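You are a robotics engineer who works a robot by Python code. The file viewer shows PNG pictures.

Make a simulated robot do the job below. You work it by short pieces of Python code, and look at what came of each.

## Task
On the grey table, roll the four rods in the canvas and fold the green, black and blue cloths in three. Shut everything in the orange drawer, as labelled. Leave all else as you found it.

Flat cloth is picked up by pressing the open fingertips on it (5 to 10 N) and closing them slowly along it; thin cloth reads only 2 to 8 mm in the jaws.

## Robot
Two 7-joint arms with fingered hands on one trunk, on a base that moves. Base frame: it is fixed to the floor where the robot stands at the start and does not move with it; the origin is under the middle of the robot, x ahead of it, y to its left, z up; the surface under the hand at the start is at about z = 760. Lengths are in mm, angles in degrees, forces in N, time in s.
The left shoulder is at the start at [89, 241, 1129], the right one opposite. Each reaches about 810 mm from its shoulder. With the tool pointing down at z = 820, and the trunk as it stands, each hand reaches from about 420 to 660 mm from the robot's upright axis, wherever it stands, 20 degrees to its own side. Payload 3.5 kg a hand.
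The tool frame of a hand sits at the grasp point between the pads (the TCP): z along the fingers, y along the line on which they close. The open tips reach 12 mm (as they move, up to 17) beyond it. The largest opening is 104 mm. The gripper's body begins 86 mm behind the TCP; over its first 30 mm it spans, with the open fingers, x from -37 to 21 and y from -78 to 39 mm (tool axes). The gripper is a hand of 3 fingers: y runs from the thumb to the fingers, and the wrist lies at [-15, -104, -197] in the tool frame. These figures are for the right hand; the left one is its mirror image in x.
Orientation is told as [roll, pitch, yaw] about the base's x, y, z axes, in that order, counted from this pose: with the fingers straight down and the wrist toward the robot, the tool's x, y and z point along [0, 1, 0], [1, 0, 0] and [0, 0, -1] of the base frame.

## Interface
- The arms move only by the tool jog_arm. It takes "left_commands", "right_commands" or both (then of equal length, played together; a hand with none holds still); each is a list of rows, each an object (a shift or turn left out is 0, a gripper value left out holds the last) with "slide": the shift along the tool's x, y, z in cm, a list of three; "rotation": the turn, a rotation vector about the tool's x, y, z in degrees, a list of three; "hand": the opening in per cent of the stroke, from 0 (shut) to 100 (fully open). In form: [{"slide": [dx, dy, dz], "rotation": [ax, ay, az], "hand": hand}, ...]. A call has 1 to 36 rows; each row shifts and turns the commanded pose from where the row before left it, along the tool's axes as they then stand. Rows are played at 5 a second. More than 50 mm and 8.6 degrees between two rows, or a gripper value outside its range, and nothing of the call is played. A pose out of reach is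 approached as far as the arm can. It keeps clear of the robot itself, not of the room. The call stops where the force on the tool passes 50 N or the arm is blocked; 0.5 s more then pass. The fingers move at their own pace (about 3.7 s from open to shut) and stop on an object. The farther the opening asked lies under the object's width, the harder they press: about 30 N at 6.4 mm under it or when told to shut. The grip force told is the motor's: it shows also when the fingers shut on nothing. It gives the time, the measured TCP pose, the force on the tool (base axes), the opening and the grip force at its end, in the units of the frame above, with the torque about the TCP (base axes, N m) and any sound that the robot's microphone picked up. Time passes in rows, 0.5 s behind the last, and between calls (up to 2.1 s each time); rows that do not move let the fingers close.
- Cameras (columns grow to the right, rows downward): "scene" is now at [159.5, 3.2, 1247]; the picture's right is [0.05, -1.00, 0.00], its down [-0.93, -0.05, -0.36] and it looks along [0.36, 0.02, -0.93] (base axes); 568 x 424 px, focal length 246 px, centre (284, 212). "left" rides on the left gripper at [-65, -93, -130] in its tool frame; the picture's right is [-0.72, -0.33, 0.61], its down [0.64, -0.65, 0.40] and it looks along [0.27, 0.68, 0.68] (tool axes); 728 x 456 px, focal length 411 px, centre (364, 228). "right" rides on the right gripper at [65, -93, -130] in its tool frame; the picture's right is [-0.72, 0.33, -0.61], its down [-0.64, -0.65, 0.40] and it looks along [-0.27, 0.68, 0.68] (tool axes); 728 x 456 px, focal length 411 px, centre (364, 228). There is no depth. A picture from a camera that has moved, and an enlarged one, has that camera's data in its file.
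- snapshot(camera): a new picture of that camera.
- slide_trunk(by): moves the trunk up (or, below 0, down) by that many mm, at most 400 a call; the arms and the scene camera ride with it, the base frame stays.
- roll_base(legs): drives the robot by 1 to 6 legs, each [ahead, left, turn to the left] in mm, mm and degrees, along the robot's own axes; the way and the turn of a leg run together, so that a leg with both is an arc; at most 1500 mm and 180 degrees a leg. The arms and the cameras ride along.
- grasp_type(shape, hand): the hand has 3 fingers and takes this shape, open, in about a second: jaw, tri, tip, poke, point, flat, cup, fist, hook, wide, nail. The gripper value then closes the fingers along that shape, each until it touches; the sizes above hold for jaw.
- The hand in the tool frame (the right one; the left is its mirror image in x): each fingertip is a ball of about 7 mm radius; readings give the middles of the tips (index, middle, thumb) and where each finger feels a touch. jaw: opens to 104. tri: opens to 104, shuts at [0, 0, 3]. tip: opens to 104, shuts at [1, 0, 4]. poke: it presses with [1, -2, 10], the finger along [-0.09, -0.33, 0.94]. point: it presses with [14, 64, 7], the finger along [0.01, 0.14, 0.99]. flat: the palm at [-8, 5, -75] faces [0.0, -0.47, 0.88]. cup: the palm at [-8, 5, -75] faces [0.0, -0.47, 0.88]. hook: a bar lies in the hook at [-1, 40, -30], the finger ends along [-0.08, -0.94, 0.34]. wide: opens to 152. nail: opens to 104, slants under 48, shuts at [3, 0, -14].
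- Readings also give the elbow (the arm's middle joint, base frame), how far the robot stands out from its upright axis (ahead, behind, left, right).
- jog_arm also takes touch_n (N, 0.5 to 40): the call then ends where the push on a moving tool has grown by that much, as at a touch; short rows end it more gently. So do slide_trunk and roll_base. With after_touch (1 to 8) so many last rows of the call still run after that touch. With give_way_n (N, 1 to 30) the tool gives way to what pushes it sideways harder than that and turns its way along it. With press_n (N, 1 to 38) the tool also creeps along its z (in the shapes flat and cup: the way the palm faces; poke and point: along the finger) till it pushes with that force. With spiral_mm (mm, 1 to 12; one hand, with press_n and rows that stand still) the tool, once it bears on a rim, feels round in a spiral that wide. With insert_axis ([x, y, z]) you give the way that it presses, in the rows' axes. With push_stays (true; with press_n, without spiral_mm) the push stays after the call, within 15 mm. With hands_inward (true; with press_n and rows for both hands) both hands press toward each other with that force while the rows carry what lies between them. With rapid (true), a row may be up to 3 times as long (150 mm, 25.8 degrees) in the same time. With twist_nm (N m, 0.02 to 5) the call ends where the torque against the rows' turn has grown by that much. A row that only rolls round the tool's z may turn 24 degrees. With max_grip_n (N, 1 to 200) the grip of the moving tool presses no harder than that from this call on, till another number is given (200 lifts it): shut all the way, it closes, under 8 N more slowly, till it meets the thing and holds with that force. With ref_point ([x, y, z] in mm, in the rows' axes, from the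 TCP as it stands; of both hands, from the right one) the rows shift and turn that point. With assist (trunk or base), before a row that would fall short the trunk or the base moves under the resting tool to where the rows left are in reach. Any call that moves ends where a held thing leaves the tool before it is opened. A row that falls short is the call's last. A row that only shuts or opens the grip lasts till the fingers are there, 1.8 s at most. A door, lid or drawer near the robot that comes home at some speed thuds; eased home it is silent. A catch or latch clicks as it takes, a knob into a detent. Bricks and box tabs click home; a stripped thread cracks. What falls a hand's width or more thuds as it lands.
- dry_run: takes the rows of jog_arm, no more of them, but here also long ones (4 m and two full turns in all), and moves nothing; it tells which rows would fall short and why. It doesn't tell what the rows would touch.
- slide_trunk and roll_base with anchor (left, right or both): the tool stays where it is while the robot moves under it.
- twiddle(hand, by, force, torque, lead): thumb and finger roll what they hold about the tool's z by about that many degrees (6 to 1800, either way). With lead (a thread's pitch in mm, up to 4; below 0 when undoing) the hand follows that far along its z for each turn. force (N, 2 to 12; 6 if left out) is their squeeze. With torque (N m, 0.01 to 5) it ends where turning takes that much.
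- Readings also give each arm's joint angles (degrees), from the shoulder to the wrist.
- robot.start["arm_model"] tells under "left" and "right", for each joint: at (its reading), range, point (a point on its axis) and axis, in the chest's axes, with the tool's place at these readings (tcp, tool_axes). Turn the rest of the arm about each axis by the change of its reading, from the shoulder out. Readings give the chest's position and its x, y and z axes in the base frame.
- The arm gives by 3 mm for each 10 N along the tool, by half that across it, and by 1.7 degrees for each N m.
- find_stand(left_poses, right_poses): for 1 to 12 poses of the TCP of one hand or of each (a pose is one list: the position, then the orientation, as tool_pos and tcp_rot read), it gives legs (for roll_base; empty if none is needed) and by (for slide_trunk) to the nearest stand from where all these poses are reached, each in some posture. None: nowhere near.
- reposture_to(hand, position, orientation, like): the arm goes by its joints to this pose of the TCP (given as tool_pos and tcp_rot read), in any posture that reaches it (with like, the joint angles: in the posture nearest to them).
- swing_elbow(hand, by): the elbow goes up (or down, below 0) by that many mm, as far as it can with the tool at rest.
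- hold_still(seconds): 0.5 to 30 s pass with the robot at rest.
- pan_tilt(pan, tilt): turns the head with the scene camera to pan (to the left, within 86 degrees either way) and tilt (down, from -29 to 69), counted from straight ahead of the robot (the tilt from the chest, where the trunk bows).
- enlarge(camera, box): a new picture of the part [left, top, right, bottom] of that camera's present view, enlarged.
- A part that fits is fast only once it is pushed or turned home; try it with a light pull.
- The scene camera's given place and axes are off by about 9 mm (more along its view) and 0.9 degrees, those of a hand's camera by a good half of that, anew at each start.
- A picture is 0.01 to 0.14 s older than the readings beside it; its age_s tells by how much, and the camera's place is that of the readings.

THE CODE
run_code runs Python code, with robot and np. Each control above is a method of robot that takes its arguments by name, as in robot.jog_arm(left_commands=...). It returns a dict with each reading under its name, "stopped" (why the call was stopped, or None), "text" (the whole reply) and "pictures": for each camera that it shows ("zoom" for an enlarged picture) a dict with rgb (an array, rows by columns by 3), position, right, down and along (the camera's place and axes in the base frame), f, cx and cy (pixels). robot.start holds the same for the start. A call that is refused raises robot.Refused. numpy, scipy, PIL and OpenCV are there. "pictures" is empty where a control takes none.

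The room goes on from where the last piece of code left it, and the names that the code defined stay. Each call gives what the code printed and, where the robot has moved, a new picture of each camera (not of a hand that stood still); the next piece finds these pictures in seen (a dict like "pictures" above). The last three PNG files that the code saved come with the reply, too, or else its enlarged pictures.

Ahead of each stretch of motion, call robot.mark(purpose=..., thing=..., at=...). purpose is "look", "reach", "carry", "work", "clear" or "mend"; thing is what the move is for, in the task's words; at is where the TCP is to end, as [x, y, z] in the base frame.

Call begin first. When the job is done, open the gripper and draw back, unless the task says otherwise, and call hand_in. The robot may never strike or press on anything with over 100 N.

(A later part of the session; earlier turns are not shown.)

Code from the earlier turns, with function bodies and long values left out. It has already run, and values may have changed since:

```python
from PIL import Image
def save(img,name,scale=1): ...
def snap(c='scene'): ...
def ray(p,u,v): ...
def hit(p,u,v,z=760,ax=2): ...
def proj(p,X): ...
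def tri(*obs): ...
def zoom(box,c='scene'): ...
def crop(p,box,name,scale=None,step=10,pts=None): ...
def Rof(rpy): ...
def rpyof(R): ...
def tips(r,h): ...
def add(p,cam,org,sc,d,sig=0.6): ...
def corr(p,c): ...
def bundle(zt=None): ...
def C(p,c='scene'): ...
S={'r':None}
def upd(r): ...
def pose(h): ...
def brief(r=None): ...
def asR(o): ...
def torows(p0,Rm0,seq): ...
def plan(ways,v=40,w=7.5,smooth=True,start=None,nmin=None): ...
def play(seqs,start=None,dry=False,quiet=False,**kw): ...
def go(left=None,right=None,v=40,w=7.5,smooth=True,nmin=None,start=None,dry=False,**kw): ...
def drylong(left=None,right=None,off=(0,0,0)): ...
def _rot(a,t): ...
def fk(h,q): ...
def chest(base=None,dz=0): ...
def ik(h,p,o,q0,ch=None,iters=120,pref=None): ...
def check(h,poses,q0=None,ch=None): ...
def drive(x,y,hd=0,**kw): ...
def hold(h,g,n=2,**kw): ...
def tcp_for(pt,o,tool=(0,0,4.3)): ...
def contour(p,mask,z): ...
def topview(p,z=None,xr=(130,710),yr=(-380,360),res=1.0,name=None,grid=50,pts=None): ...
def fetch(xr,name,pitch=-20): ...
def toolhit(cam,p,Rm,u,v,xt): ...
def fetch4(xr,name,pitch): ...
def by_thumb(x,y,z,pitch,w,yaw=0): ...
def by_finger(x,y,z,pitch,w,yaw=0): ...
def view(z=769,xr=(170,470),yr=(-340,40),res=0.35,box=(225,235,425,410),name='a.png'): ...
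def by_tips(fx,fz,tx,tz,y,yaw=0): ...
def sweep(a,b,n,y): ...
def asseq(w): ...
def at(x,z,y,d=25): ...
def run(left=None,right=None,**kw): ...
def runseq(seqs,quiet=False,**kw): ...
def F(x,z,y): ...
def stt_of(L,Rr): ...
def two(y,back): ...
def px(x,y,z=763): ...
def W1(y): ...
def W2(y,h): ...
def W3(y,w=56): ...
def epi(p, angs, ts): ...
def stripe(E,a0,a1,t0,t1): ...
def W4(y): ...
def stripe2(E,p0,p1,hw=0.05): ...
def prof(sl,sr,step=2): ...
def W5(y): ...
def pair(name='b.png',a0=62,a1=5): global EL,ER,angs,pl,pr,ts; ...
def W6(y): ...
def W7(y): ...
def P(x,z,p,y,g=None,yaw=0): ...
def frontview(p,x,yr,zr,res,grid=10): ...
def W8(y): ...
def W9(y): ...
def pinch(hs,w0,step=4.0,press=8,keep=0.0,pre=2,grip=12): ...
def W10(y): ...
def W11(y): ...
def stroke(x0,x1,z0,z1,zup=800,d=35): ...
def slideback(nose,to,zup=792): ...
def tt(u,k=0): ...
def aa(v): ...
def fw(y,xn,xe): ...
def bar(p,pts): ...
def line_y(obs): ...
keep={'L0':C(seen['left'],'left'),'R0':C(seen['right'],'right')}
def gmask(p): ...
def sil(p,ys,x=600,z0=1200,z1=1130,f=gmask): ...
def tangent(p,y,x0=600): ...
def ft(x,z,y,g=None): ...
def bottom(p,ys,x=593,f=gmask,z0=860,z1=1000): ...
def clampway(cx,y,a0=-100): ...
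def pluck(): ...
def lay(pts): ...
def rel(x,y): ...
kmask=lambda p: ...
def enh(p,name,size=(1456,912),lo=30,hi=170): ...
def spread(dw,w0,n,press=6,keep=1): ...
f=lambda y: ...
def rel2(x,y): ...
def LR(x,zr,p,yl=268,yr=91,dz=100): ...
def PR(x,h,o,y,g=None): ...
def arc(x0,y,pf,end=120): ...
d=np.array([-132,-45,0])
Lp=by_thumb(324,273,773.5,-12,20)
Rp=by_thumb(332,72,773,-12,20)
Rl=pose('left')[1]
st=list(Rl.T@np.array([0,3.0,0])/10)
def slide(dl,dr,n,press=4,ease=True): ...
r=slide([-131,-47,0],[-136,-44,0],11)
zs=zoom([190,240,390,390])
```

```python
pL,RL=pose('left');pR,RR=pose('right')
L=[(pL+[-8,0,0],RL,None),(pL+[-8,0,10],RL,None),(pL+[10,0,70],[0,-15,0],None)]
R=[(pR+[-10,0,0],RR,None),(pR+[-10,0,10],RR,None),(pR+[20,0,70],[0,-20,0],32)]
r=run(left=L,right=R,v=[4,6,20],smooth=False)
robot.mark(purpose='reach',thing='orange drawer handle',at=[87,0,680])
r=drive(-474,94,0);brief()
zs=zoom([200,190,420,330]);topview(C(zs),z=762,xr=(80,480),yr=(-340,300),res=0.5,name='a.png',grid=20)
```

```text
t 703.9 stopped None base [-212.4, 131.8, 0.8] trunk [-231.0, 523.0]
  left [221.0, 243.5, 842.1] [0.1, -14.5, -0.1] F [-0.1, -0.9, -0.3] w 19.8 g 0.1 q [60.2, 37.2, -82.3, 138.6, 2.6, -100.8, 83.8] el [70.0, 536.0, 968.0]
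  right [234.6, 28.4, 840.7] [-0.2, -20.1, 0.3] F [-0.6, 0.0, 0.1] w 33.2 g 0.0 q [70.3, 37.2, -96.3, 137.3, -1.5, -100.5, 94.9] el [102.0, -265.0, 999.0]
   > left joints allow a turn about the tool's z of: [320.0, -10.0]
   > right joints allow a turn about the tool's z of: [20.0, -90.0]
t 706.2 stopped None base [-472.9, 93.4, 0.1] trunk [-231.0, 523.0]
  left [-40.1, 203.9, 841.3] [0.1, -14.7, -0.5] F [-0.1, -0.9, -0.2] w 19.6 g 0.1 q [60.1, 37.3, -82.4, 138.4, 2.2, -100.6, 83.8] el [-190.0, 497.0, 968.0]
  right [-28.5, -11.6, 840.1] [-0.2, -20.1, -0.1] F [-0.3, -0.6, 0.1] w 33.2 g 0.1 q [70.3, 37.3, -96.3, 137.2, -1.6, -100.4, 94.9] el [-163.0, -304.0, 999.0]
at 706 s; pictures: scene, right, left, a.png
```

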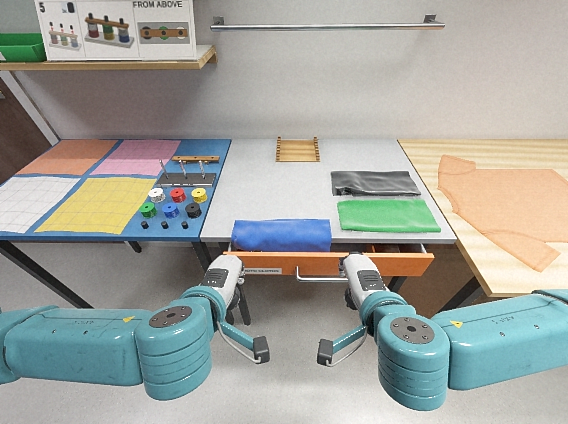

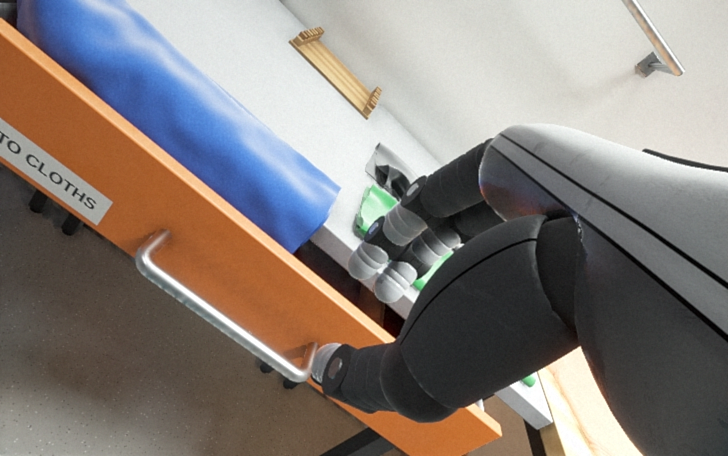

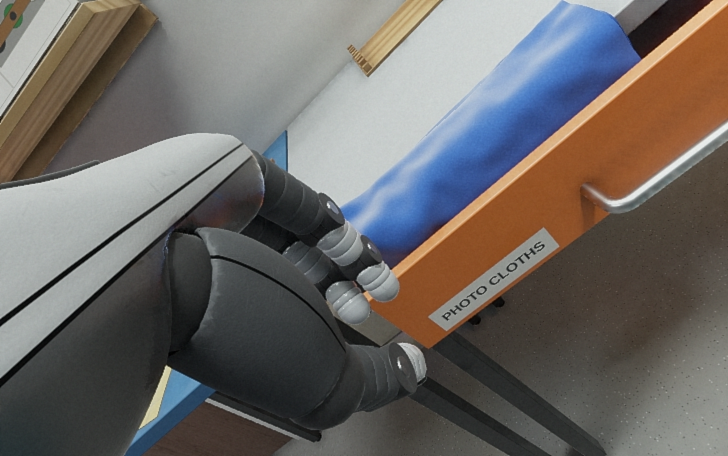

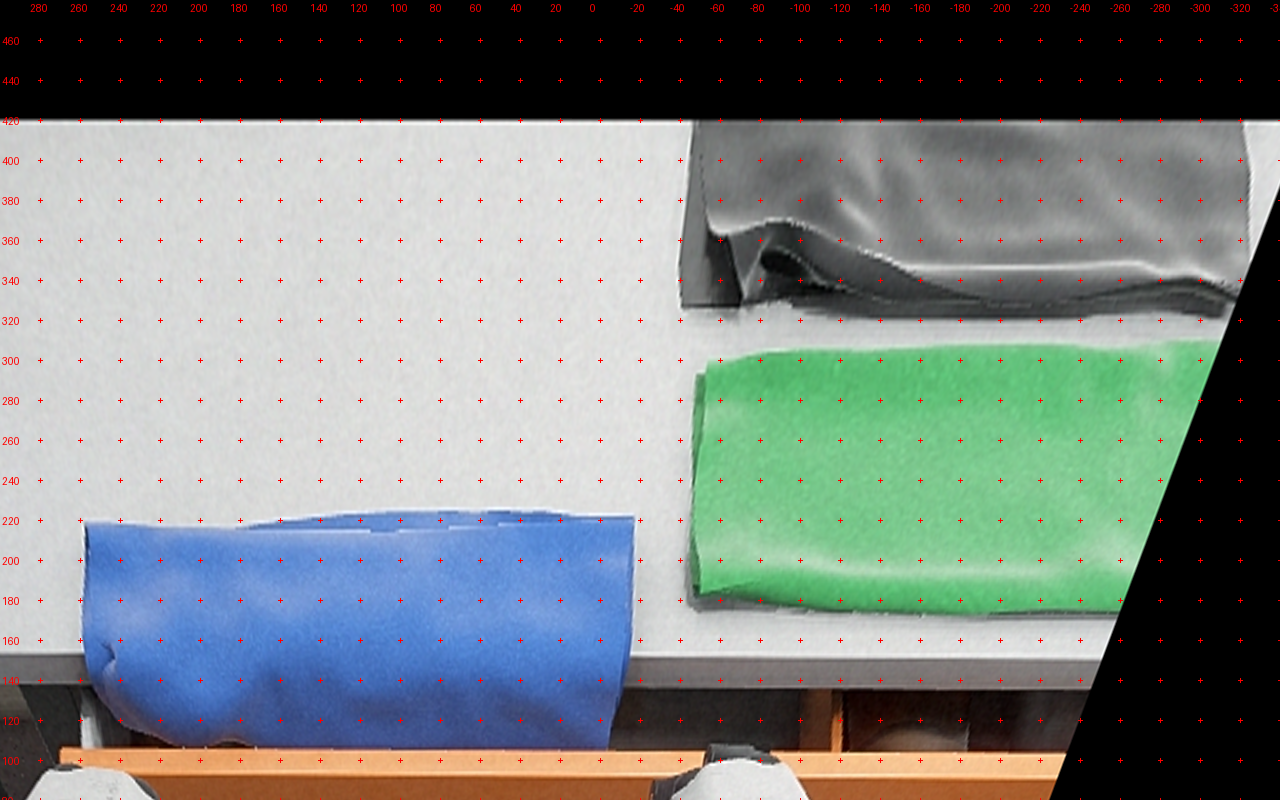

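```python
z2=zoom([220,200,345,290]);topview(C(z2),z=762,xr=(80,300),yr=(-60,300),res=0.33,name='a.png',grid=20)
a=zoom([150,80,400,300],'right');enh(a,'b.png',lo=0,hi=240)
b=zoom([320,0,680,300],'left');enh(b,'c.png',lo=0,hi=200)
```

```text
at 706 s; pictures: a.png, b.png, c.png
```

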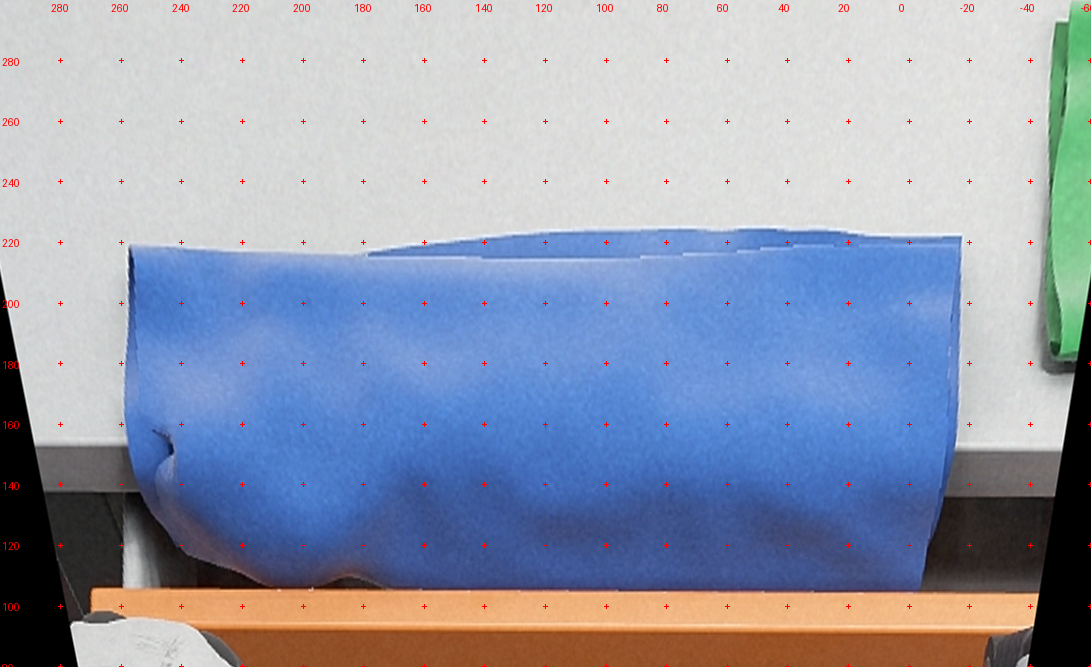

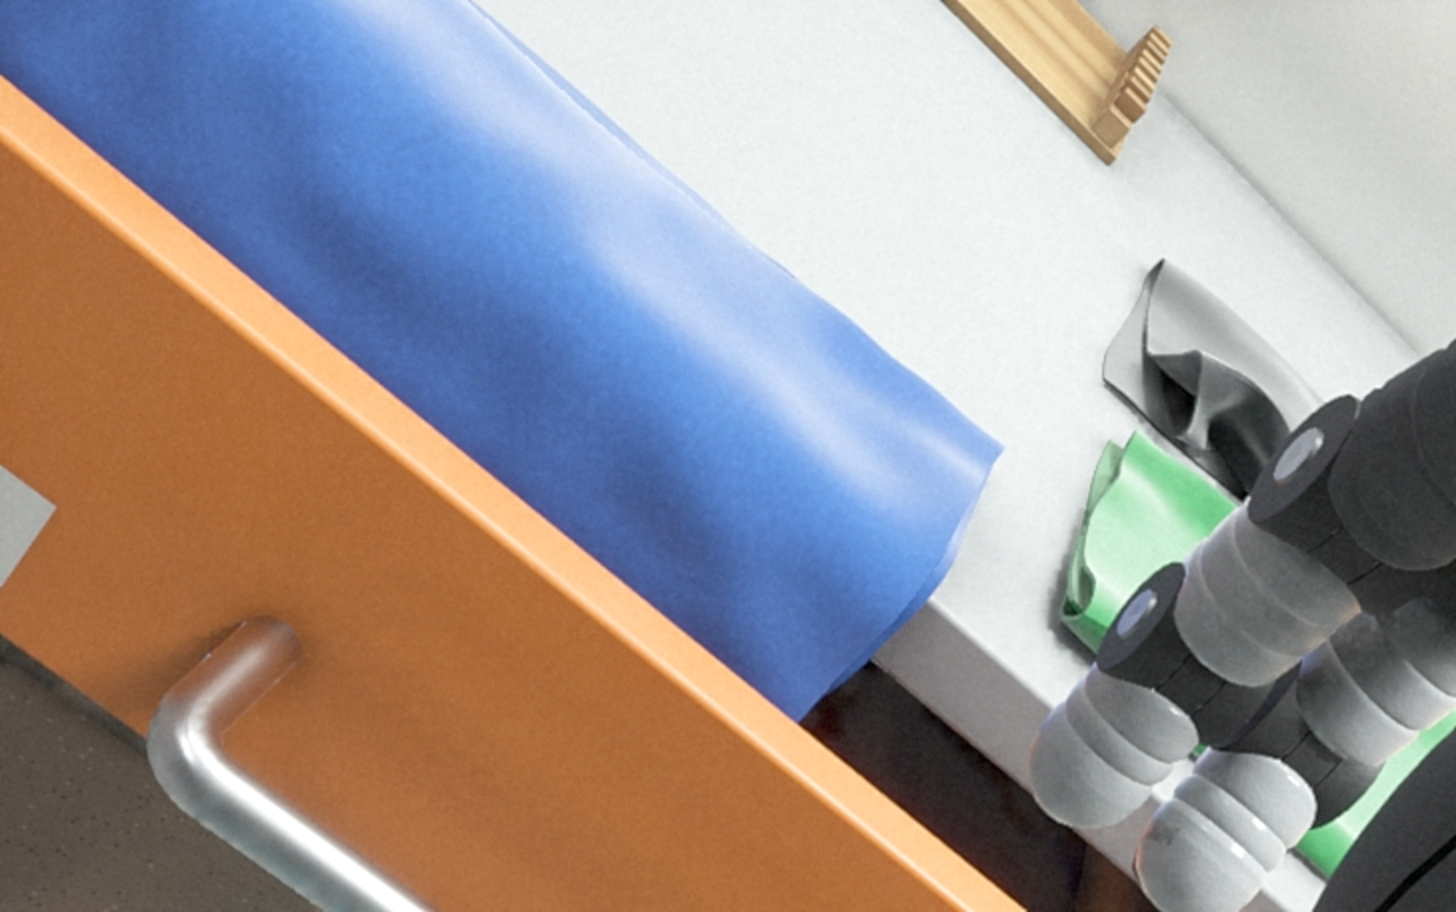

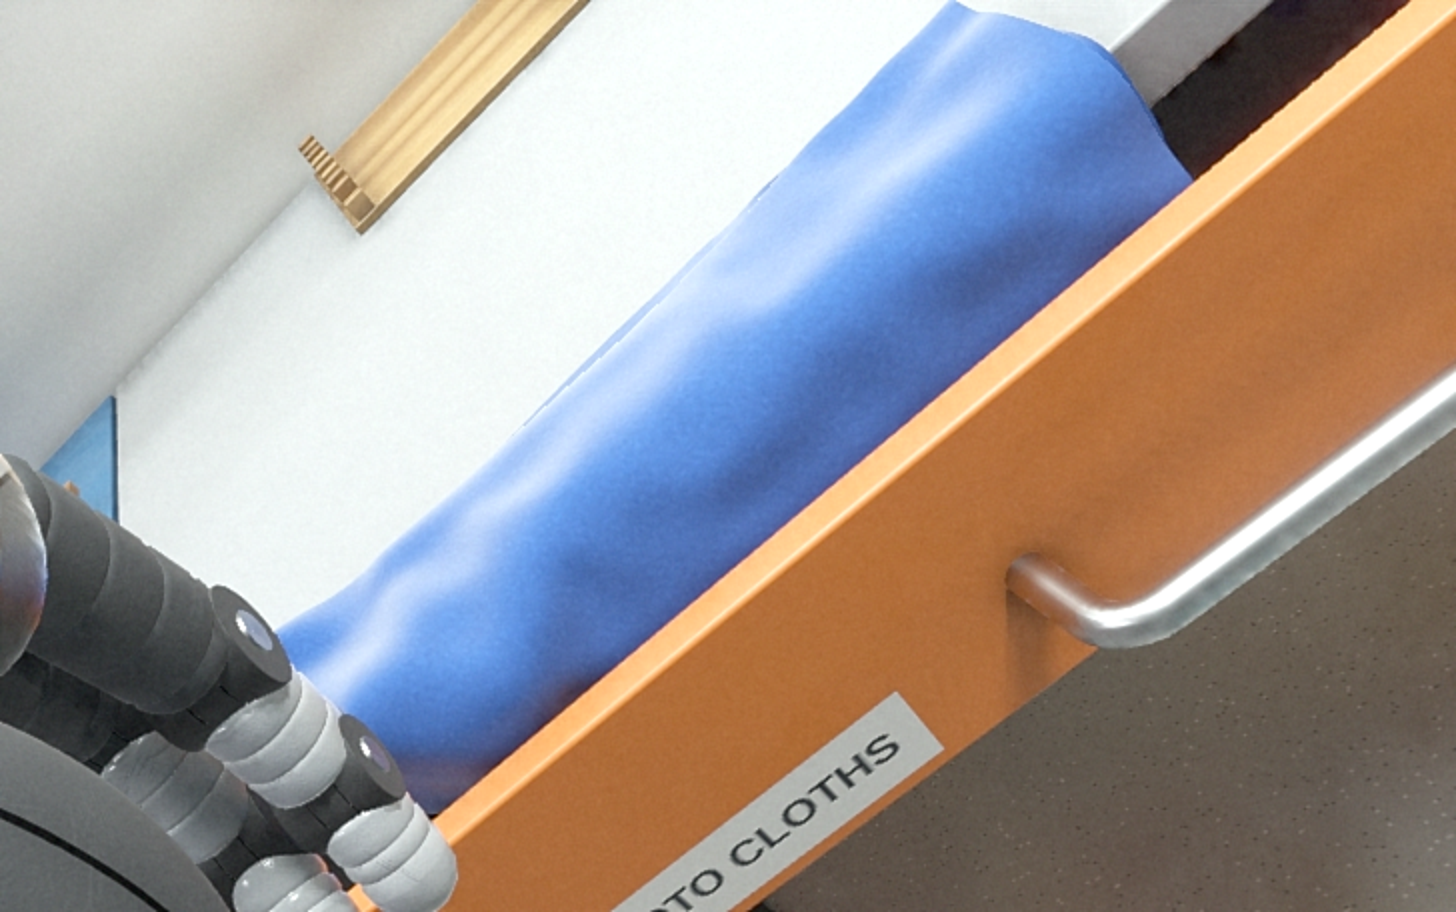

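```python
robot.mark(purpose='mend',thing='blue cloth (push back onto the table)',at=[256,222,780])
Lp=by_thumb(190,222,772.2,-24,20);Rp=by_thumb(193,20,772.2,-24,33)
L=[(Lp[0]+[-25,-3,45],Lp[1],20),(Lp[0]+[0,0,16],Lp[1],20),Lp];R=[(Rp[0]+[-25,-3,45],Rp[1],33),(Rp[0]+[0,0,16],Rp[1],33),Rp]
d=go(left=L+[(Lp[0]+[48,0,0],Lp[1],20)],right=R+[(Rp[0]+[48,0,0],Rp[1],33)],v=[35,16,7,10],dry=True)
if 'every row is in reach' in d['text']:
    r=run(left=L,right=R,v=[35,16,7])
    print(tips(r,'left'),tips(r,'right'))
```

```text
16 rows: every row is in reach
left fingertips at the last pose, as now bent (base frame): [[270.0, 217.0, 786.0], [270.0, 234.0, 786.0], [238.0, 223.0, 773.0]]
right fingertips at the last pose, as now bent (base frame): [[284.0, 26.0, 791.0], [284.0, 9.0, 791.0], [240.0, 20.0, 772.0]]
t 709.0 stopped None base [-473.3, 93.3, 0.1] trunk [-231.0, 523.0]
  left [204.7, 221.9, 782.0] [0.1, -24.0, -0.1] F [-0.2, -0.6, 0.4] w 19.6 g 0.0 q [66.6, 25.9, -78.8, 81.2, -0.3, -54.4, 79.9] el [-150.0, 444.0, 978.0]
  right [213.3, 19.7, 785.3] [0.3, -23.9, -0.3] F [-0.1, -0.7, 0.8] w 32.9 g 0.1 q [74.4, 18.6, -89.7, 75.2, 3.2, -57.0, 88.5] el [-120.0, -213.0, 1002.0]
   > left joints allow a turn about the tool's z of: [110.0, -90.0]
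   > right joints allow a turn about the tool's z of: [80.0, -100.0]
[[221.9 215.6 785.3]
 [222.7 232.6 785.9]
 [190.  222.1 771.6]] [[235.8  25.4 791.4]
 [237.1   8.6 791.4]
 [193.1  20.2 773.1]]
at 709 s; pictures: scene, right, left
```

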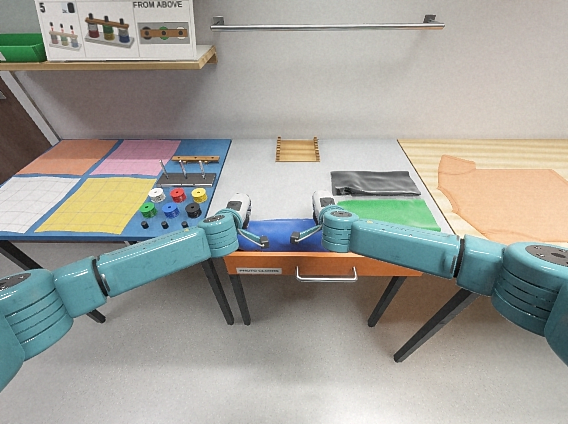

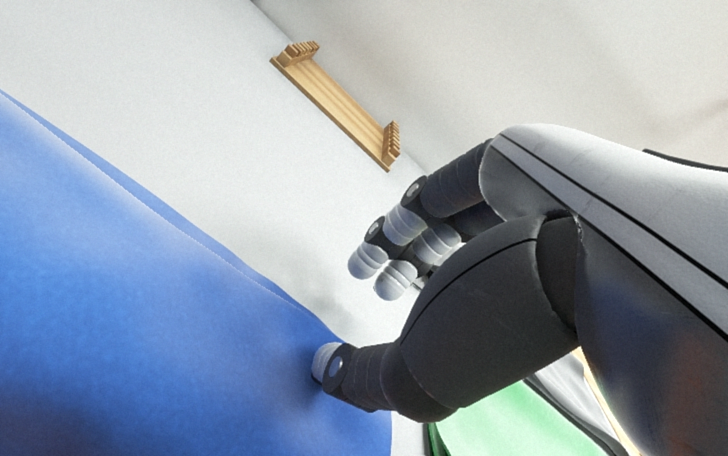

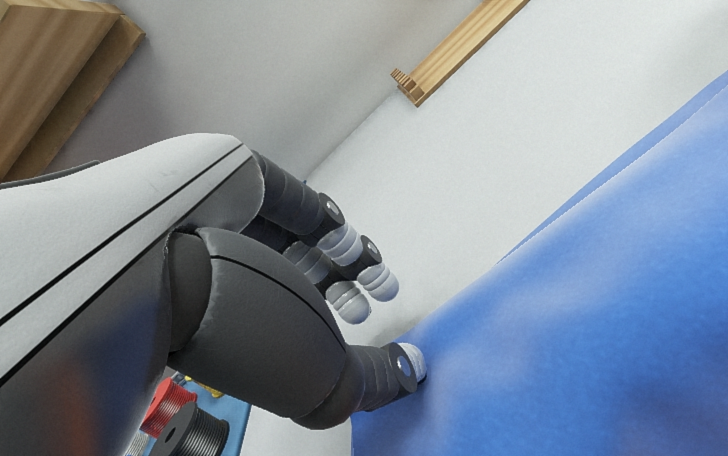

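```python
def slide(dl,dr,n,press=4,pre=0):
    cmd={}
    s=np.linspace(0,1,n+1);s=0.5*s+0.5*(3*s**2-2*s**3)
    for h,d in(('left',dl),('right',dr)):
        if d is None: continue
        Rm=pose(h)[1];v=Rm.T@np.array(d,float)/10
        cmd[h+'_commands']=[{} for _ in range(pre)]+[{'slide':[float(x) for x in v*k]} for k in np.diff(s)]
    r=upd(robot.jog_arm(**cmd,press_n=press));brief();return r
r=slide([46,0,0],[46,0,0],7,press=4,pre=3)
print(tips(r,'left'),tips(r,'right'))
z2=zoom([220,190,345,290]);topview(C(z2),z=762,xr=(80,300),yr=(-60,300),res=0.33,name='a.png',grid=20)
```

```text
t 711.5 stopped None base [-473.3, 93.3, 0.1] trunk [-231.0, 523.0]
  left [251.6, 222.1, 781.1] [0.1, -23.9, -0.1] F [-1.2, -0.7, 1.6] w 20.1 g 0.1 q [69.6, 19.3, -77.6, 65.1, 2.8, -45.5, 76.1] el [-133.0, 411.0, 986.0]
  right [259.6, 19.7, 785.0] [0.2, -23.8, -0.3] F [-1.0, -0.4, 0.5] w 31.7 g 0.0 q [75.8, 11.8, -88.0, 58.0, 6.2, -46.9, 84.2] el [-111.0, -177.0, 1007.0]
   > left joints allow a turn about the tool's z of: [40.0, -60.0]
   > right joints allow a turn about the tool's z of: [50.0, -70.0]
[[268.8 215.8 784.4]
 [269.6 232.8 784.9]
 [237.6 221.9 771.9]] [[282.1  25.4 791.1]
 [283.4   8.6 791.1]
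 [239.4  20.2 772.8]]
at 712 s; pictures: scene, right, left, a.png
```

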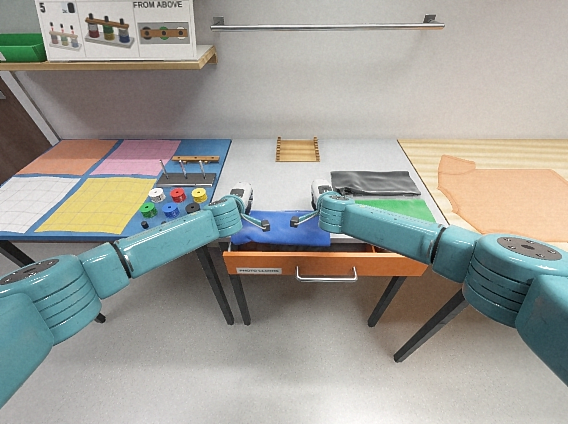

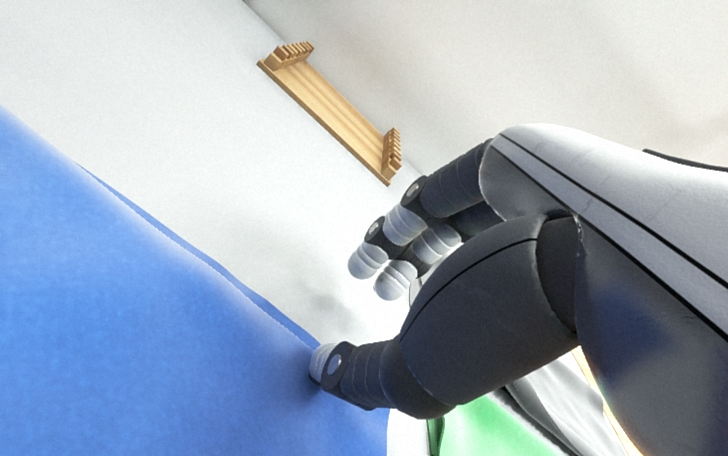

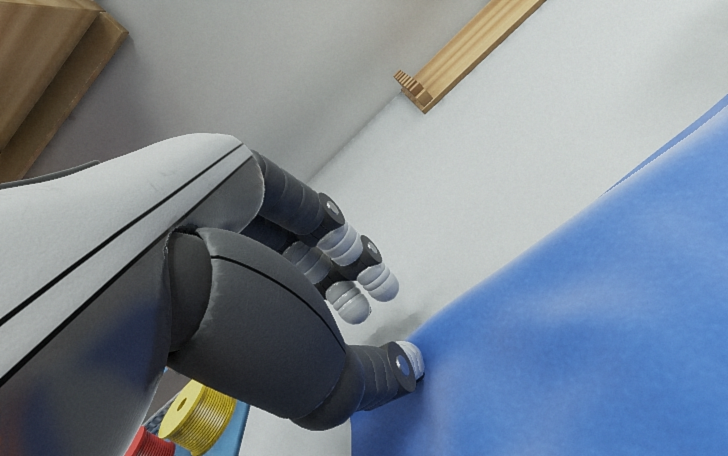

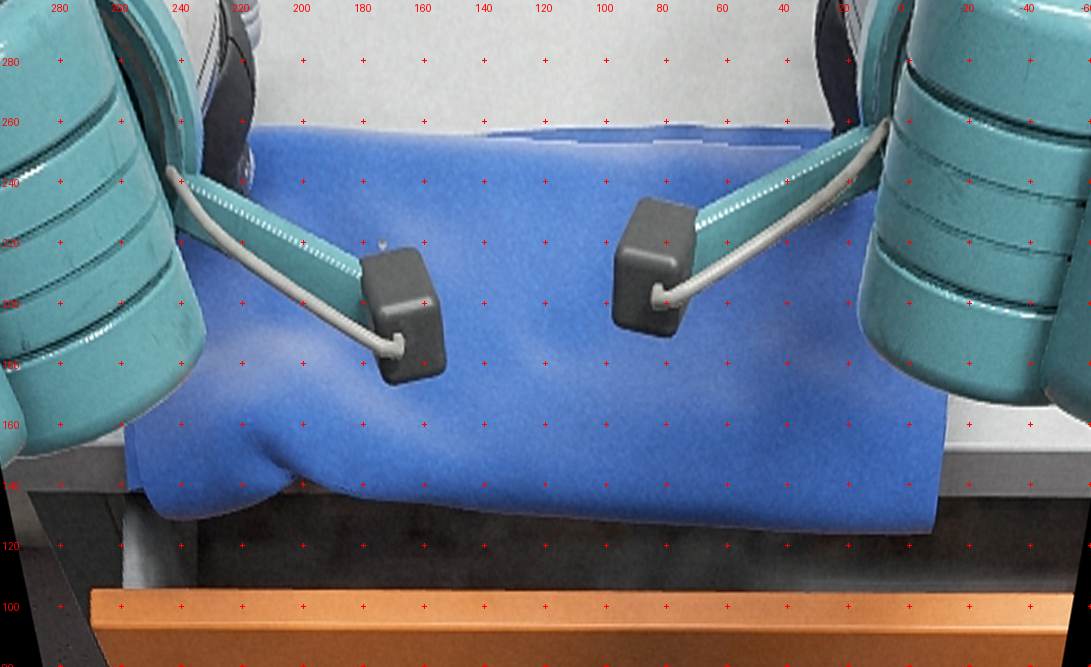

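```python
robot.mark(purpose='reach',thing='orange drawer handle',at=[87,0,680])
pL,RL=pose('left');pR,RR=pose('right')
L=[(pL+[0,0,14],RL,None),(pL+[-40,0,50],[0,-26,0],36),([90,228,850],[0,-30,0],36),([50,228,850],[0,-35,0],36),([45,228,850],[0,-38,0],36)]
R=[(pR+[0,0,14],RR,None),(pR+[-40,0,45],[0,-28,0],32),([70,5,810],[0,-45,0],32),([30,0,740],[0,-65,0],32),([35,0,690],[0,-74,0],32)]
d=go(left=L,right=R+[],v=[10,26,36,28,20],dry=True)
if 'every row is in reach' in d['text']:
    r=run(left=L,right=R,v=[10,26,36,28,20])
    z2=zoom([220,190,385,300]);topview(C(z2),z=762,xr=(80,300),yr=(-60,300),res=0.33,name='a.png',grid=20)
    pr=C(seen['right'],'right') if 'right' in seen else None
```

```text
14 rows: every row is in reach
left fingertips at the last pose, as now bent (base frame): [[61.0, 222.0, 856.0], [61.0, 239.0, 856.0], [34.0, 228.0, 836.0]]
right fingertips at the last pose, as now bent (base frame): [[46.0, 5.0, 710.0], [46.0, -12.0, 711.0], [32.0, -1.0, 665.0]]
t 715.2 stopped None base [-473.3, 93.3, 0.1] trunk [-231.0, 523.0]
  left [44.7, 228.0, 848.7] [-0.1, -37.9, 0.1] F [0.0, -0.1, -0.5] w 35.0 g 0.0 q [54.7, 41.7, -83.5, 126.5, -26.9, -82.7, 88.1] el [-217.0, 516.0, 959.0]
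  right [35.7, -1.2, 688.9] [-0.9, -74.3, 1.1] F [-0.1, 0.0, -0.6] w 33.2 g 0.0 q [40.9, 10.4, -107.8, 52.1, -73.2, -97.2, 140.5] el [-241.0, -172.0, 868.0]
   > left joints allow a turn about the tool's z of: [110.0, -100.0]
   > right joints allow a turn about the tool's z of: [40.0, -320.0]
at 715 s; pictures: scene, right, left, a.png
```

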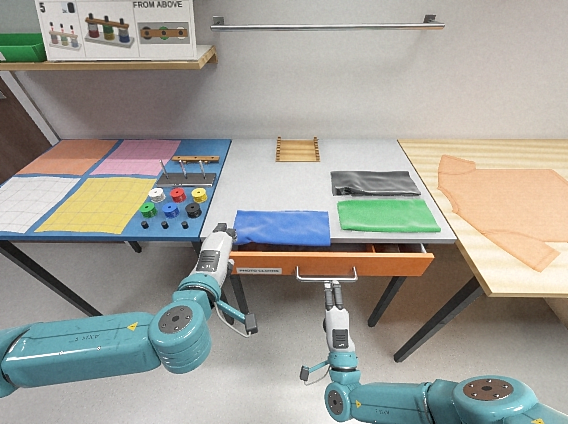

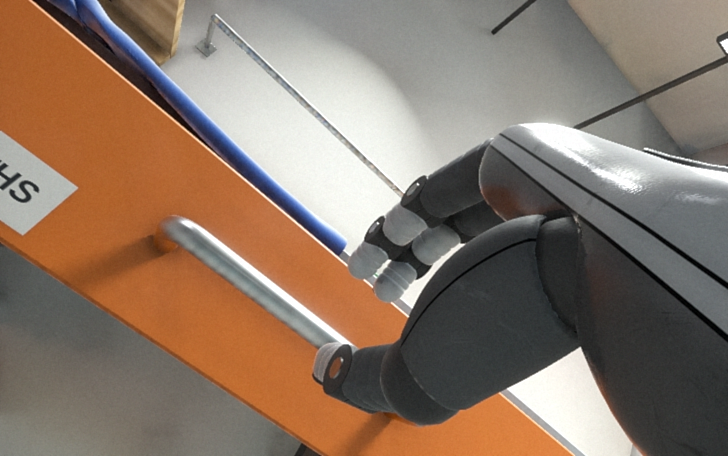

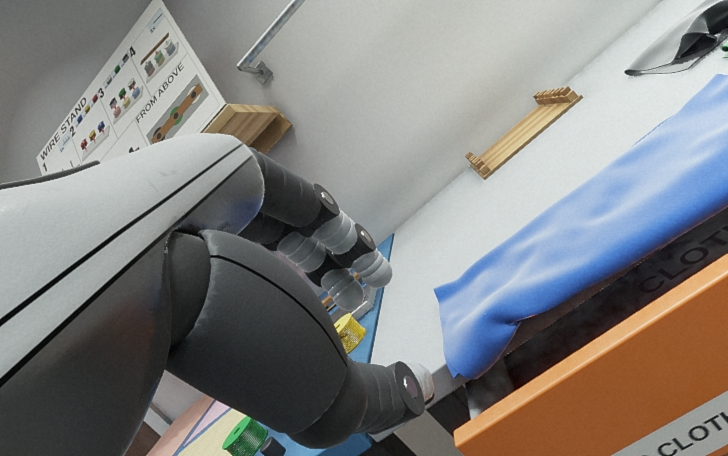

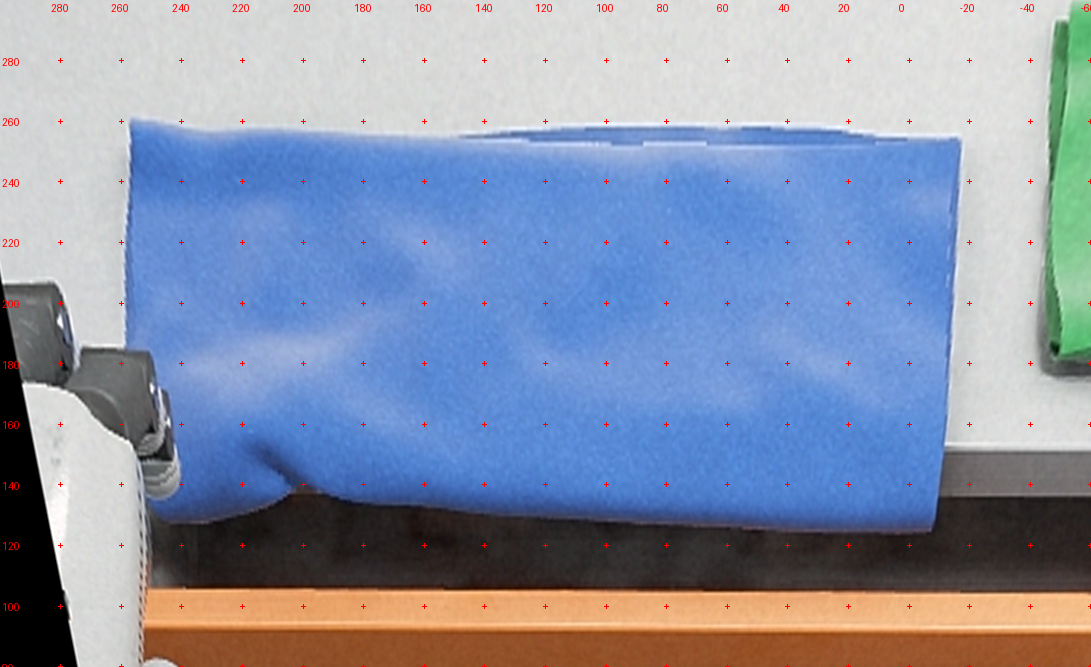

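```python
ps=C(z2);pr=C(snap('right'),'right');pl=C(snap('left'),'left')
u=proj(ps,[125,-8,762]);print('near right corner',tri((ps,*u),(pr,343,254)))
u=proj(ps,[128,243,762]);print('near left',tri((ps,*u),(pl,468,379)))
u=proj(ps,[139,200,762]);print('kink',tri((ps,*u),(pl,516,322)))
print('bar',[np.round(hit(pr,*uv,82,0)) for uv in ((220,254),(260,282),(310,324))])
zb=C(zoom([285,255,370,295]));Image.fromarray(zoom([285,255,370,295])['rgb']).save('b.png')
pts=[proj(pr,[82,y,681]) for y in (60,30,0)]
crop(pr,(100,120,460,420),'a.png',scale=3,step=20,pts=pts)
print([np.round(proj(zb,[82,y,681])) for y in (60,30,0,-40)])
```

```text
near right corner (array([134.7, -11.3, 749.1]), [array([0.7, 0.2]), array([-0.7, -0.5])])
near left (array([130.8, 246.7, 757.2]), [array([-3.3,  0.9]), array([ 2.8, -3. ])])
kink (array([135.4, 201. , 766.6]), [array([-2.4, -0. ]), array([ 2.5, -1.6])])
bar [array([ 82.,  53., 684.]), array([ 82.,  31., 686.]), array([ 82.,  -2., 684.])]
a.png (100, 120, 460, 420) scale 3
[array([125., 222.]), array([198., 223.]), array([272., 223.]), array([369., 224.])]
at 715 s; pictures: b.png, a.png
```

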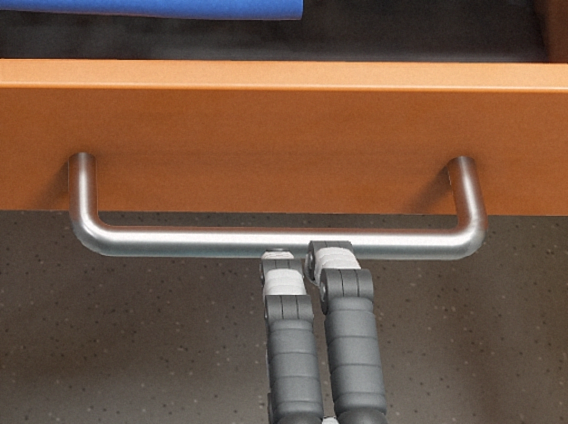

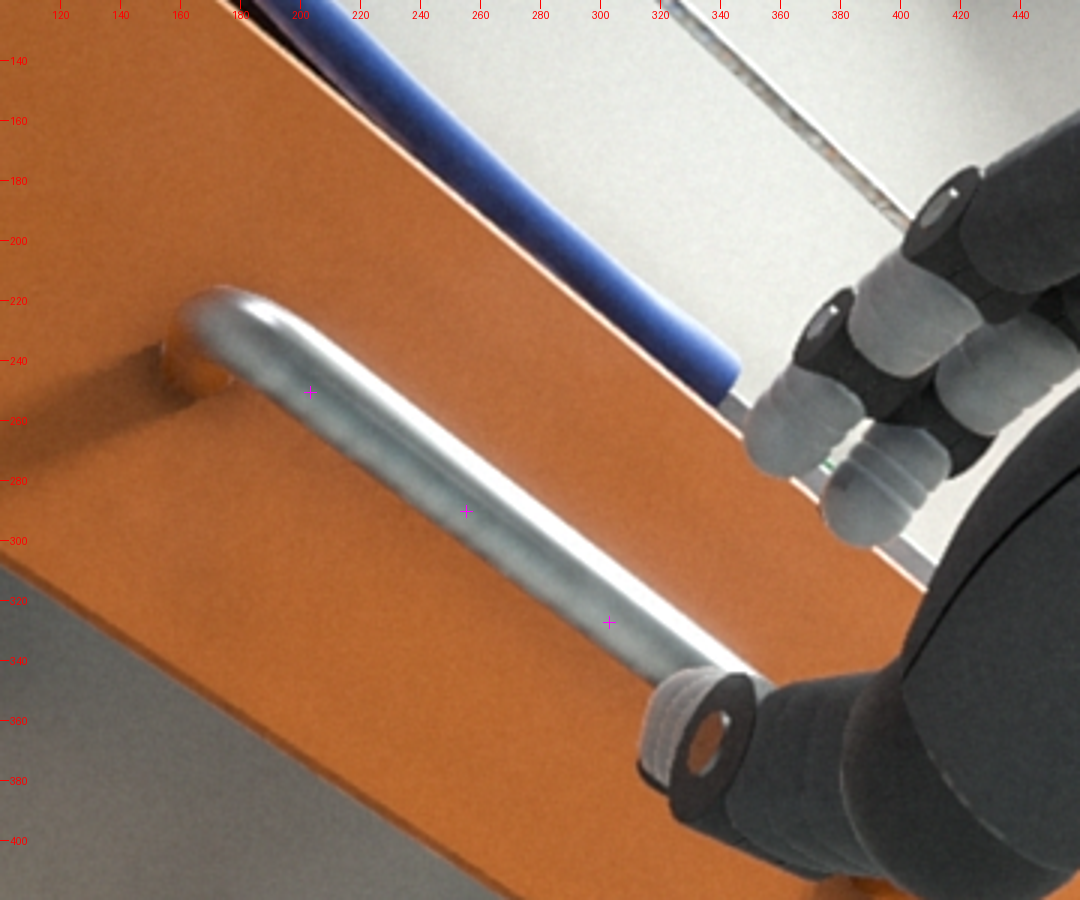

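```python
r=go(right=[([62,-1,684],[0,-74,0],32),([80,-1,680.5],[0,-74,0],32)],v=[14,8],touch_n=8)
if not r['stopped']:
    r=hold('right',0,2,max_grip_n=25);brief()
```

```text
t 717.4 stopped None base [-473.3, 93.3, 0.1] trunk [-231.0, 523.0]
  left [44.7, 228.0, 848.7] [-0.1, -37.9, 0.1] F [0.1, -0.7, -0.3] w 35.0 g 0.0 q [54.7, 41.7, -83.5, 126.5, -26.9, -82.7, 88.1] el [-217.0, 516.0, 959.0]
  right [79.5, -1.0, 680.6] [0.2, -74.1, -0.3] F [-0.5, 0.1, -0.3] w 33.2 g 0.0 q [41.7, 3.0, -105.5, 34.4, -71.9, -90.6, 149.9] el [-236.0, -132.0, 869.0]
   > right joints allow a turn about the tool's z of: [30.0, -320.0]
t 719.5 stopped None base [-473.3, 93.4, 0.1] trunk [-231.0, 523.0]
  left [45.3, 227.8, 848.6] [-0.1, -37.9, 0.1] F [0.0, -0.7, -0.4] w 35.0 g 0.2 q [54.8, 41.7, -83.5, 126.6, -26.8, -82.7, 88.1] el [-217.0, 516.0, 959.0]
  right [79.9, -1.1, 677.6] [0.0, -73.8, -0.1] F [2.5, 0.5, -4.5] w 0.8 g 24.9 q [41.4, 2.5, -105.5, 33.4, -71.8, -90.3, 150.4] el [-237.0, -130.0, 869.0]
   > left_mean force: [-0.11, -0.6, -0.18]
   > right_mean force: [0.62, 0.14, -1.22]
   > right_touch: [[4.0, 1.8, -4.4], -, [0.2, -4.9, -6.5]]
   > right joints allow a turn about the tool's z of: [30.0, -320.0]
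at 719 s; pictures: scene, right
```

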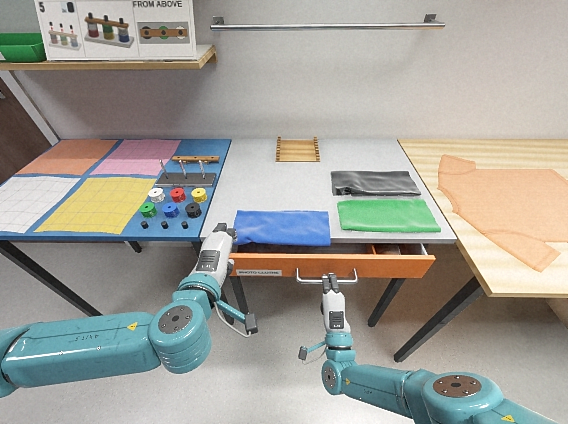

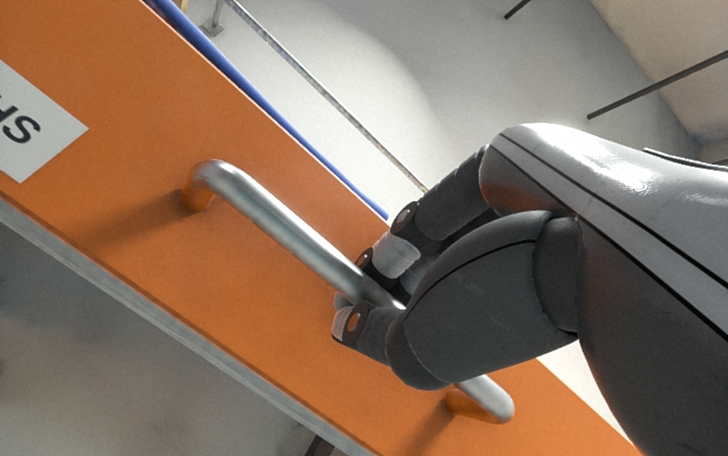

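```python
robot.mark(purpose='work',thing='orange drawer (open)',at=[-186,-1,678])
pR,RR=pose('right')
W=[(pR+[-12,0,0],RR,None),(pR+[-105,0,0],RR,None),(pR+[-120,0,0],RR,None)]
d=go(right=W,v=[5,13,6],dry=True)
if 'every row is in reach' in d['text']:
    r=go(right=W,v=[5,13,6],give_way_n=6)
    if not r['stopped']:
        b=r['robot x, y, heading'];dx=-186-r['right_tool_pos'][0];print(dx)
        r=upd(robot.roll_base(legs=[[float(dx),0,0]],touch_n=10));brief()
```

```text
13 rows: every row is in reach
right fingertips at the last pose, as now bent (base frame): [[-37.0, 4.0, 681.0], [-39.0, -11.0, 680.0], [-40.0, -1.0, 673.0]]
t 722.5 stopped None base [-473.3, 93.3, 0.1] trunk [-231.0, 523.0]
  left [45.2, 227.8, 848.4] [-0.1, -37.9, 0.1] F [-0.4, -0.5, -0.4] w 35.0 g 0.1 q [54.7, 41.7, -83.5, 126.5, -26.9, -82.7, 88.1] el [-217.0, 516.0, 959.0]
  right [-39.0, -0.6, 677.5] [-0.1, -73.8, 0.0] F [2.9, 1.8, -4.3] w 0.9 g 25.1 q [33.9, 13.1, -108.1, 59.3, -78.7, -104.2, 135.3] el [-275.0, -186.0, 854.0]
   > right_touch: [[3.7, 0.8, -3.6], -, [0.4, -5.0, -4.6]]
   > right joints allow a turn about the tool's z of: [50.0, -260.0]
-147.0
t 726.0 stopped None base [-617.0, 97.4, 0.4] trunk [-231.0, 523.0]
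  left [-99.8, 228.8, 848.2] [-0.1, -37.9, 0.3] F [0.1, 0.4, 0.3] w 35.0 g 0.1 q [54.7, 41.7, -83.5, 126.5, -26.9, -82.7, 88.1] el [-363.0, 516.0, 959.0]
  right [-184.2, -0.0, 677.5] [0.0, -73.9, 0.2] F [1.2, 2.5, -4.1] w 1.1 g 25.1 q [33.9, 13.1, -108.1, 59.4, -78.8, -104.3, 135.3] el [-419.0, -186.0, 853.0]
   > right_touch: [-, -, [-0.1, -5.2, -4.5]]
at 726 s; pictures: scene, right, left
```

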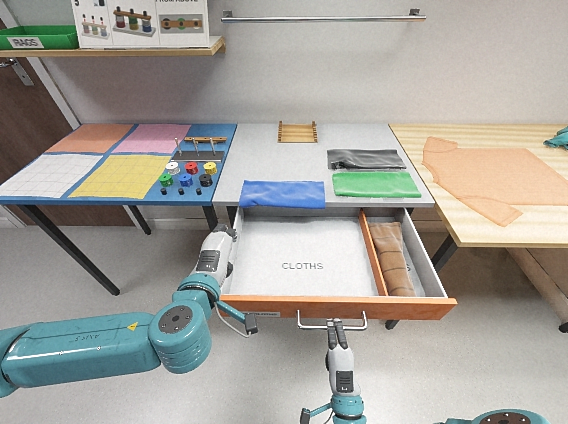

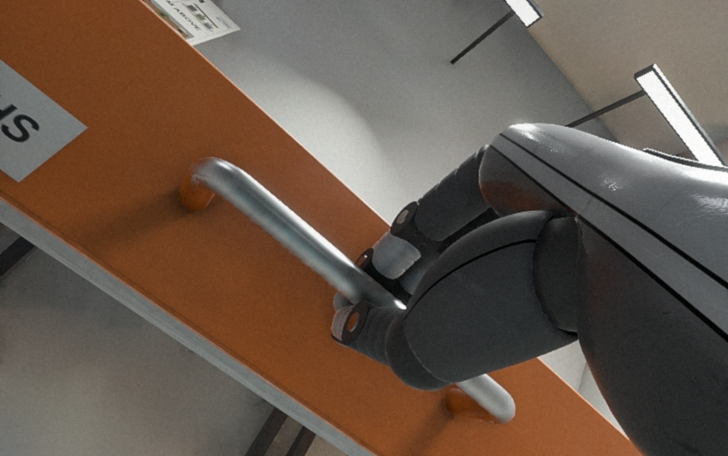

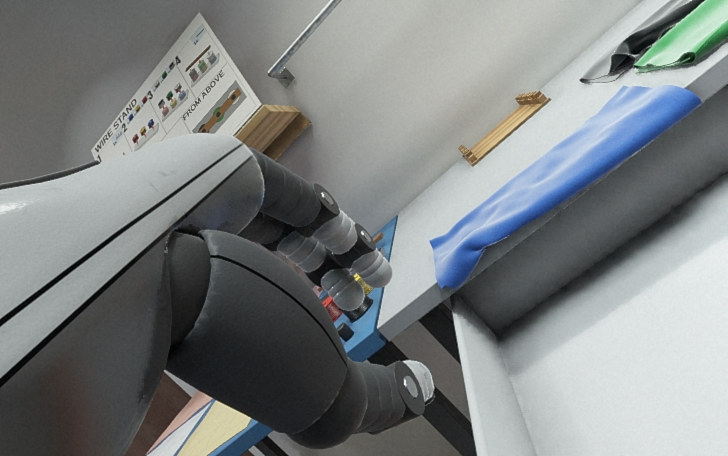

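```python
robot.mark(purpose='clear',thing='orange drawer handle',at=[-215,0,680])
pR,RR=pose('right');pL,RL=pose('left')
R=[(pR+[0,0,3],RR,34),(pR+[-36,0,8],RR,34),([-225,10,745],[0,-62,0],34),([-200,35,800],[0,-52,0],40),([-150,57,805],[0,-50,0],45)]
L=[(pL,RL,None),(pL,RL,None),(pL+[-10,8,-10],[0,-42,0],45),(pL+[-30,20,-28],[0,-47,0],45),([-150,259,805],[0,-50,0],45)]
d=go(left=L,right=R,v=[3,14,24,26,22],nmin=[6,0,0,0,0],dry=True)
```

```text
17 rows: every row is in reach
left fingertips at the last pose, as now bent (base frame): [[-131.0, 253.0, 822.0], [-131.0, 270.0, 822.0], [-165.0, 259.0, 784.0]]
right fingertips at the last pose, as now bent (base frame): [[-147.0, 62.0, 806.0], [-150.0, 47.0, 804.0], [-153.0, 57.0, 799.0]]
at 726 s; pictures: scene
```

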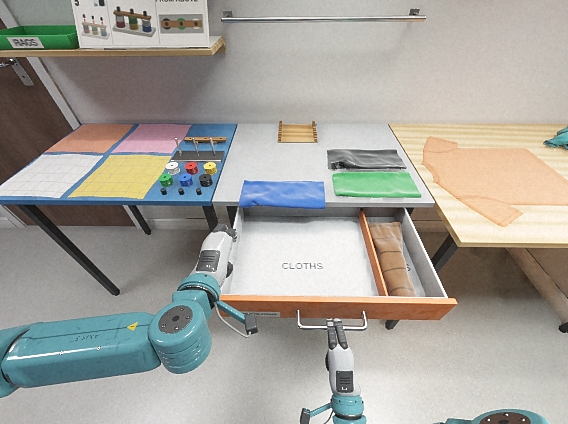

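```python
r=run(left=L,right=R,v=[3,14,24,26,22],nmin=[7,0,0,0,0])
robot.mark(purpose='reach',thing='blue cloth',at=[148,222,765])
r=drive(-388,60,0);brief()
zs=zoom([170,200,440,400]);Image.fromarray(zs['rgb']).resize((1136,848),Image.BICUBIC).save('a.png')
```

```text
t 732.2 stopped None base [-617.1, 97.4, 0.4] trunk [-231.0, 523.0]
  left [-151.1, 259.1, 805.8] [-0.3, -50.1, 0.1] F [0.5, 0.4, 0.2] w 44.1 g 0.1 q [42.2, 46.8, -91.5, 122.3, -57.7, -82.4, 102.9] el [-417.0, 537.0, 938.0]
  right [-149.9, 57.3, 805.8] [-0.2, -50.2, 0.0] F [-0.6, -0.1, 0.3] w 43.3 g 0.0 q [37.6, 22.7, -86.5, 111.5, -59.2, -87.2, 89.3] el [-396.0, -234.0, 876.0]
   > left joints allow a turn about the tool's z of: [290.0, -130.0]
   > right joints allow a turn about the tool's z of: [80.0, -310.0]
t 734.2 stopped None base [-385.5, 58.4, 0.3] trunk [-231.0, 523.0]
  left [79.6, 222.1, 805.5] [-0.2, -50.0, 0.1] F [0.1, 0.5, 0.0] w 44.1 g 0.0 q [42.2, 46.7, -91.4, 122.3, -57.5, -82.4, 102.8] el [-186.0, 500.0, 938.0]
  right [80.1, 20.2, 805.3] [-0.2, -50.2, 0.0] F [-0.4, 0.3, 0.7] w 43.3 g 0.1 q [37.5, 22.8, -86.6, 111.5, -59.2, -87.2, 89.4] el [-166.0, -272.0, 876.0]
at 734 s; pictures: scene, right, left, a.png
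```

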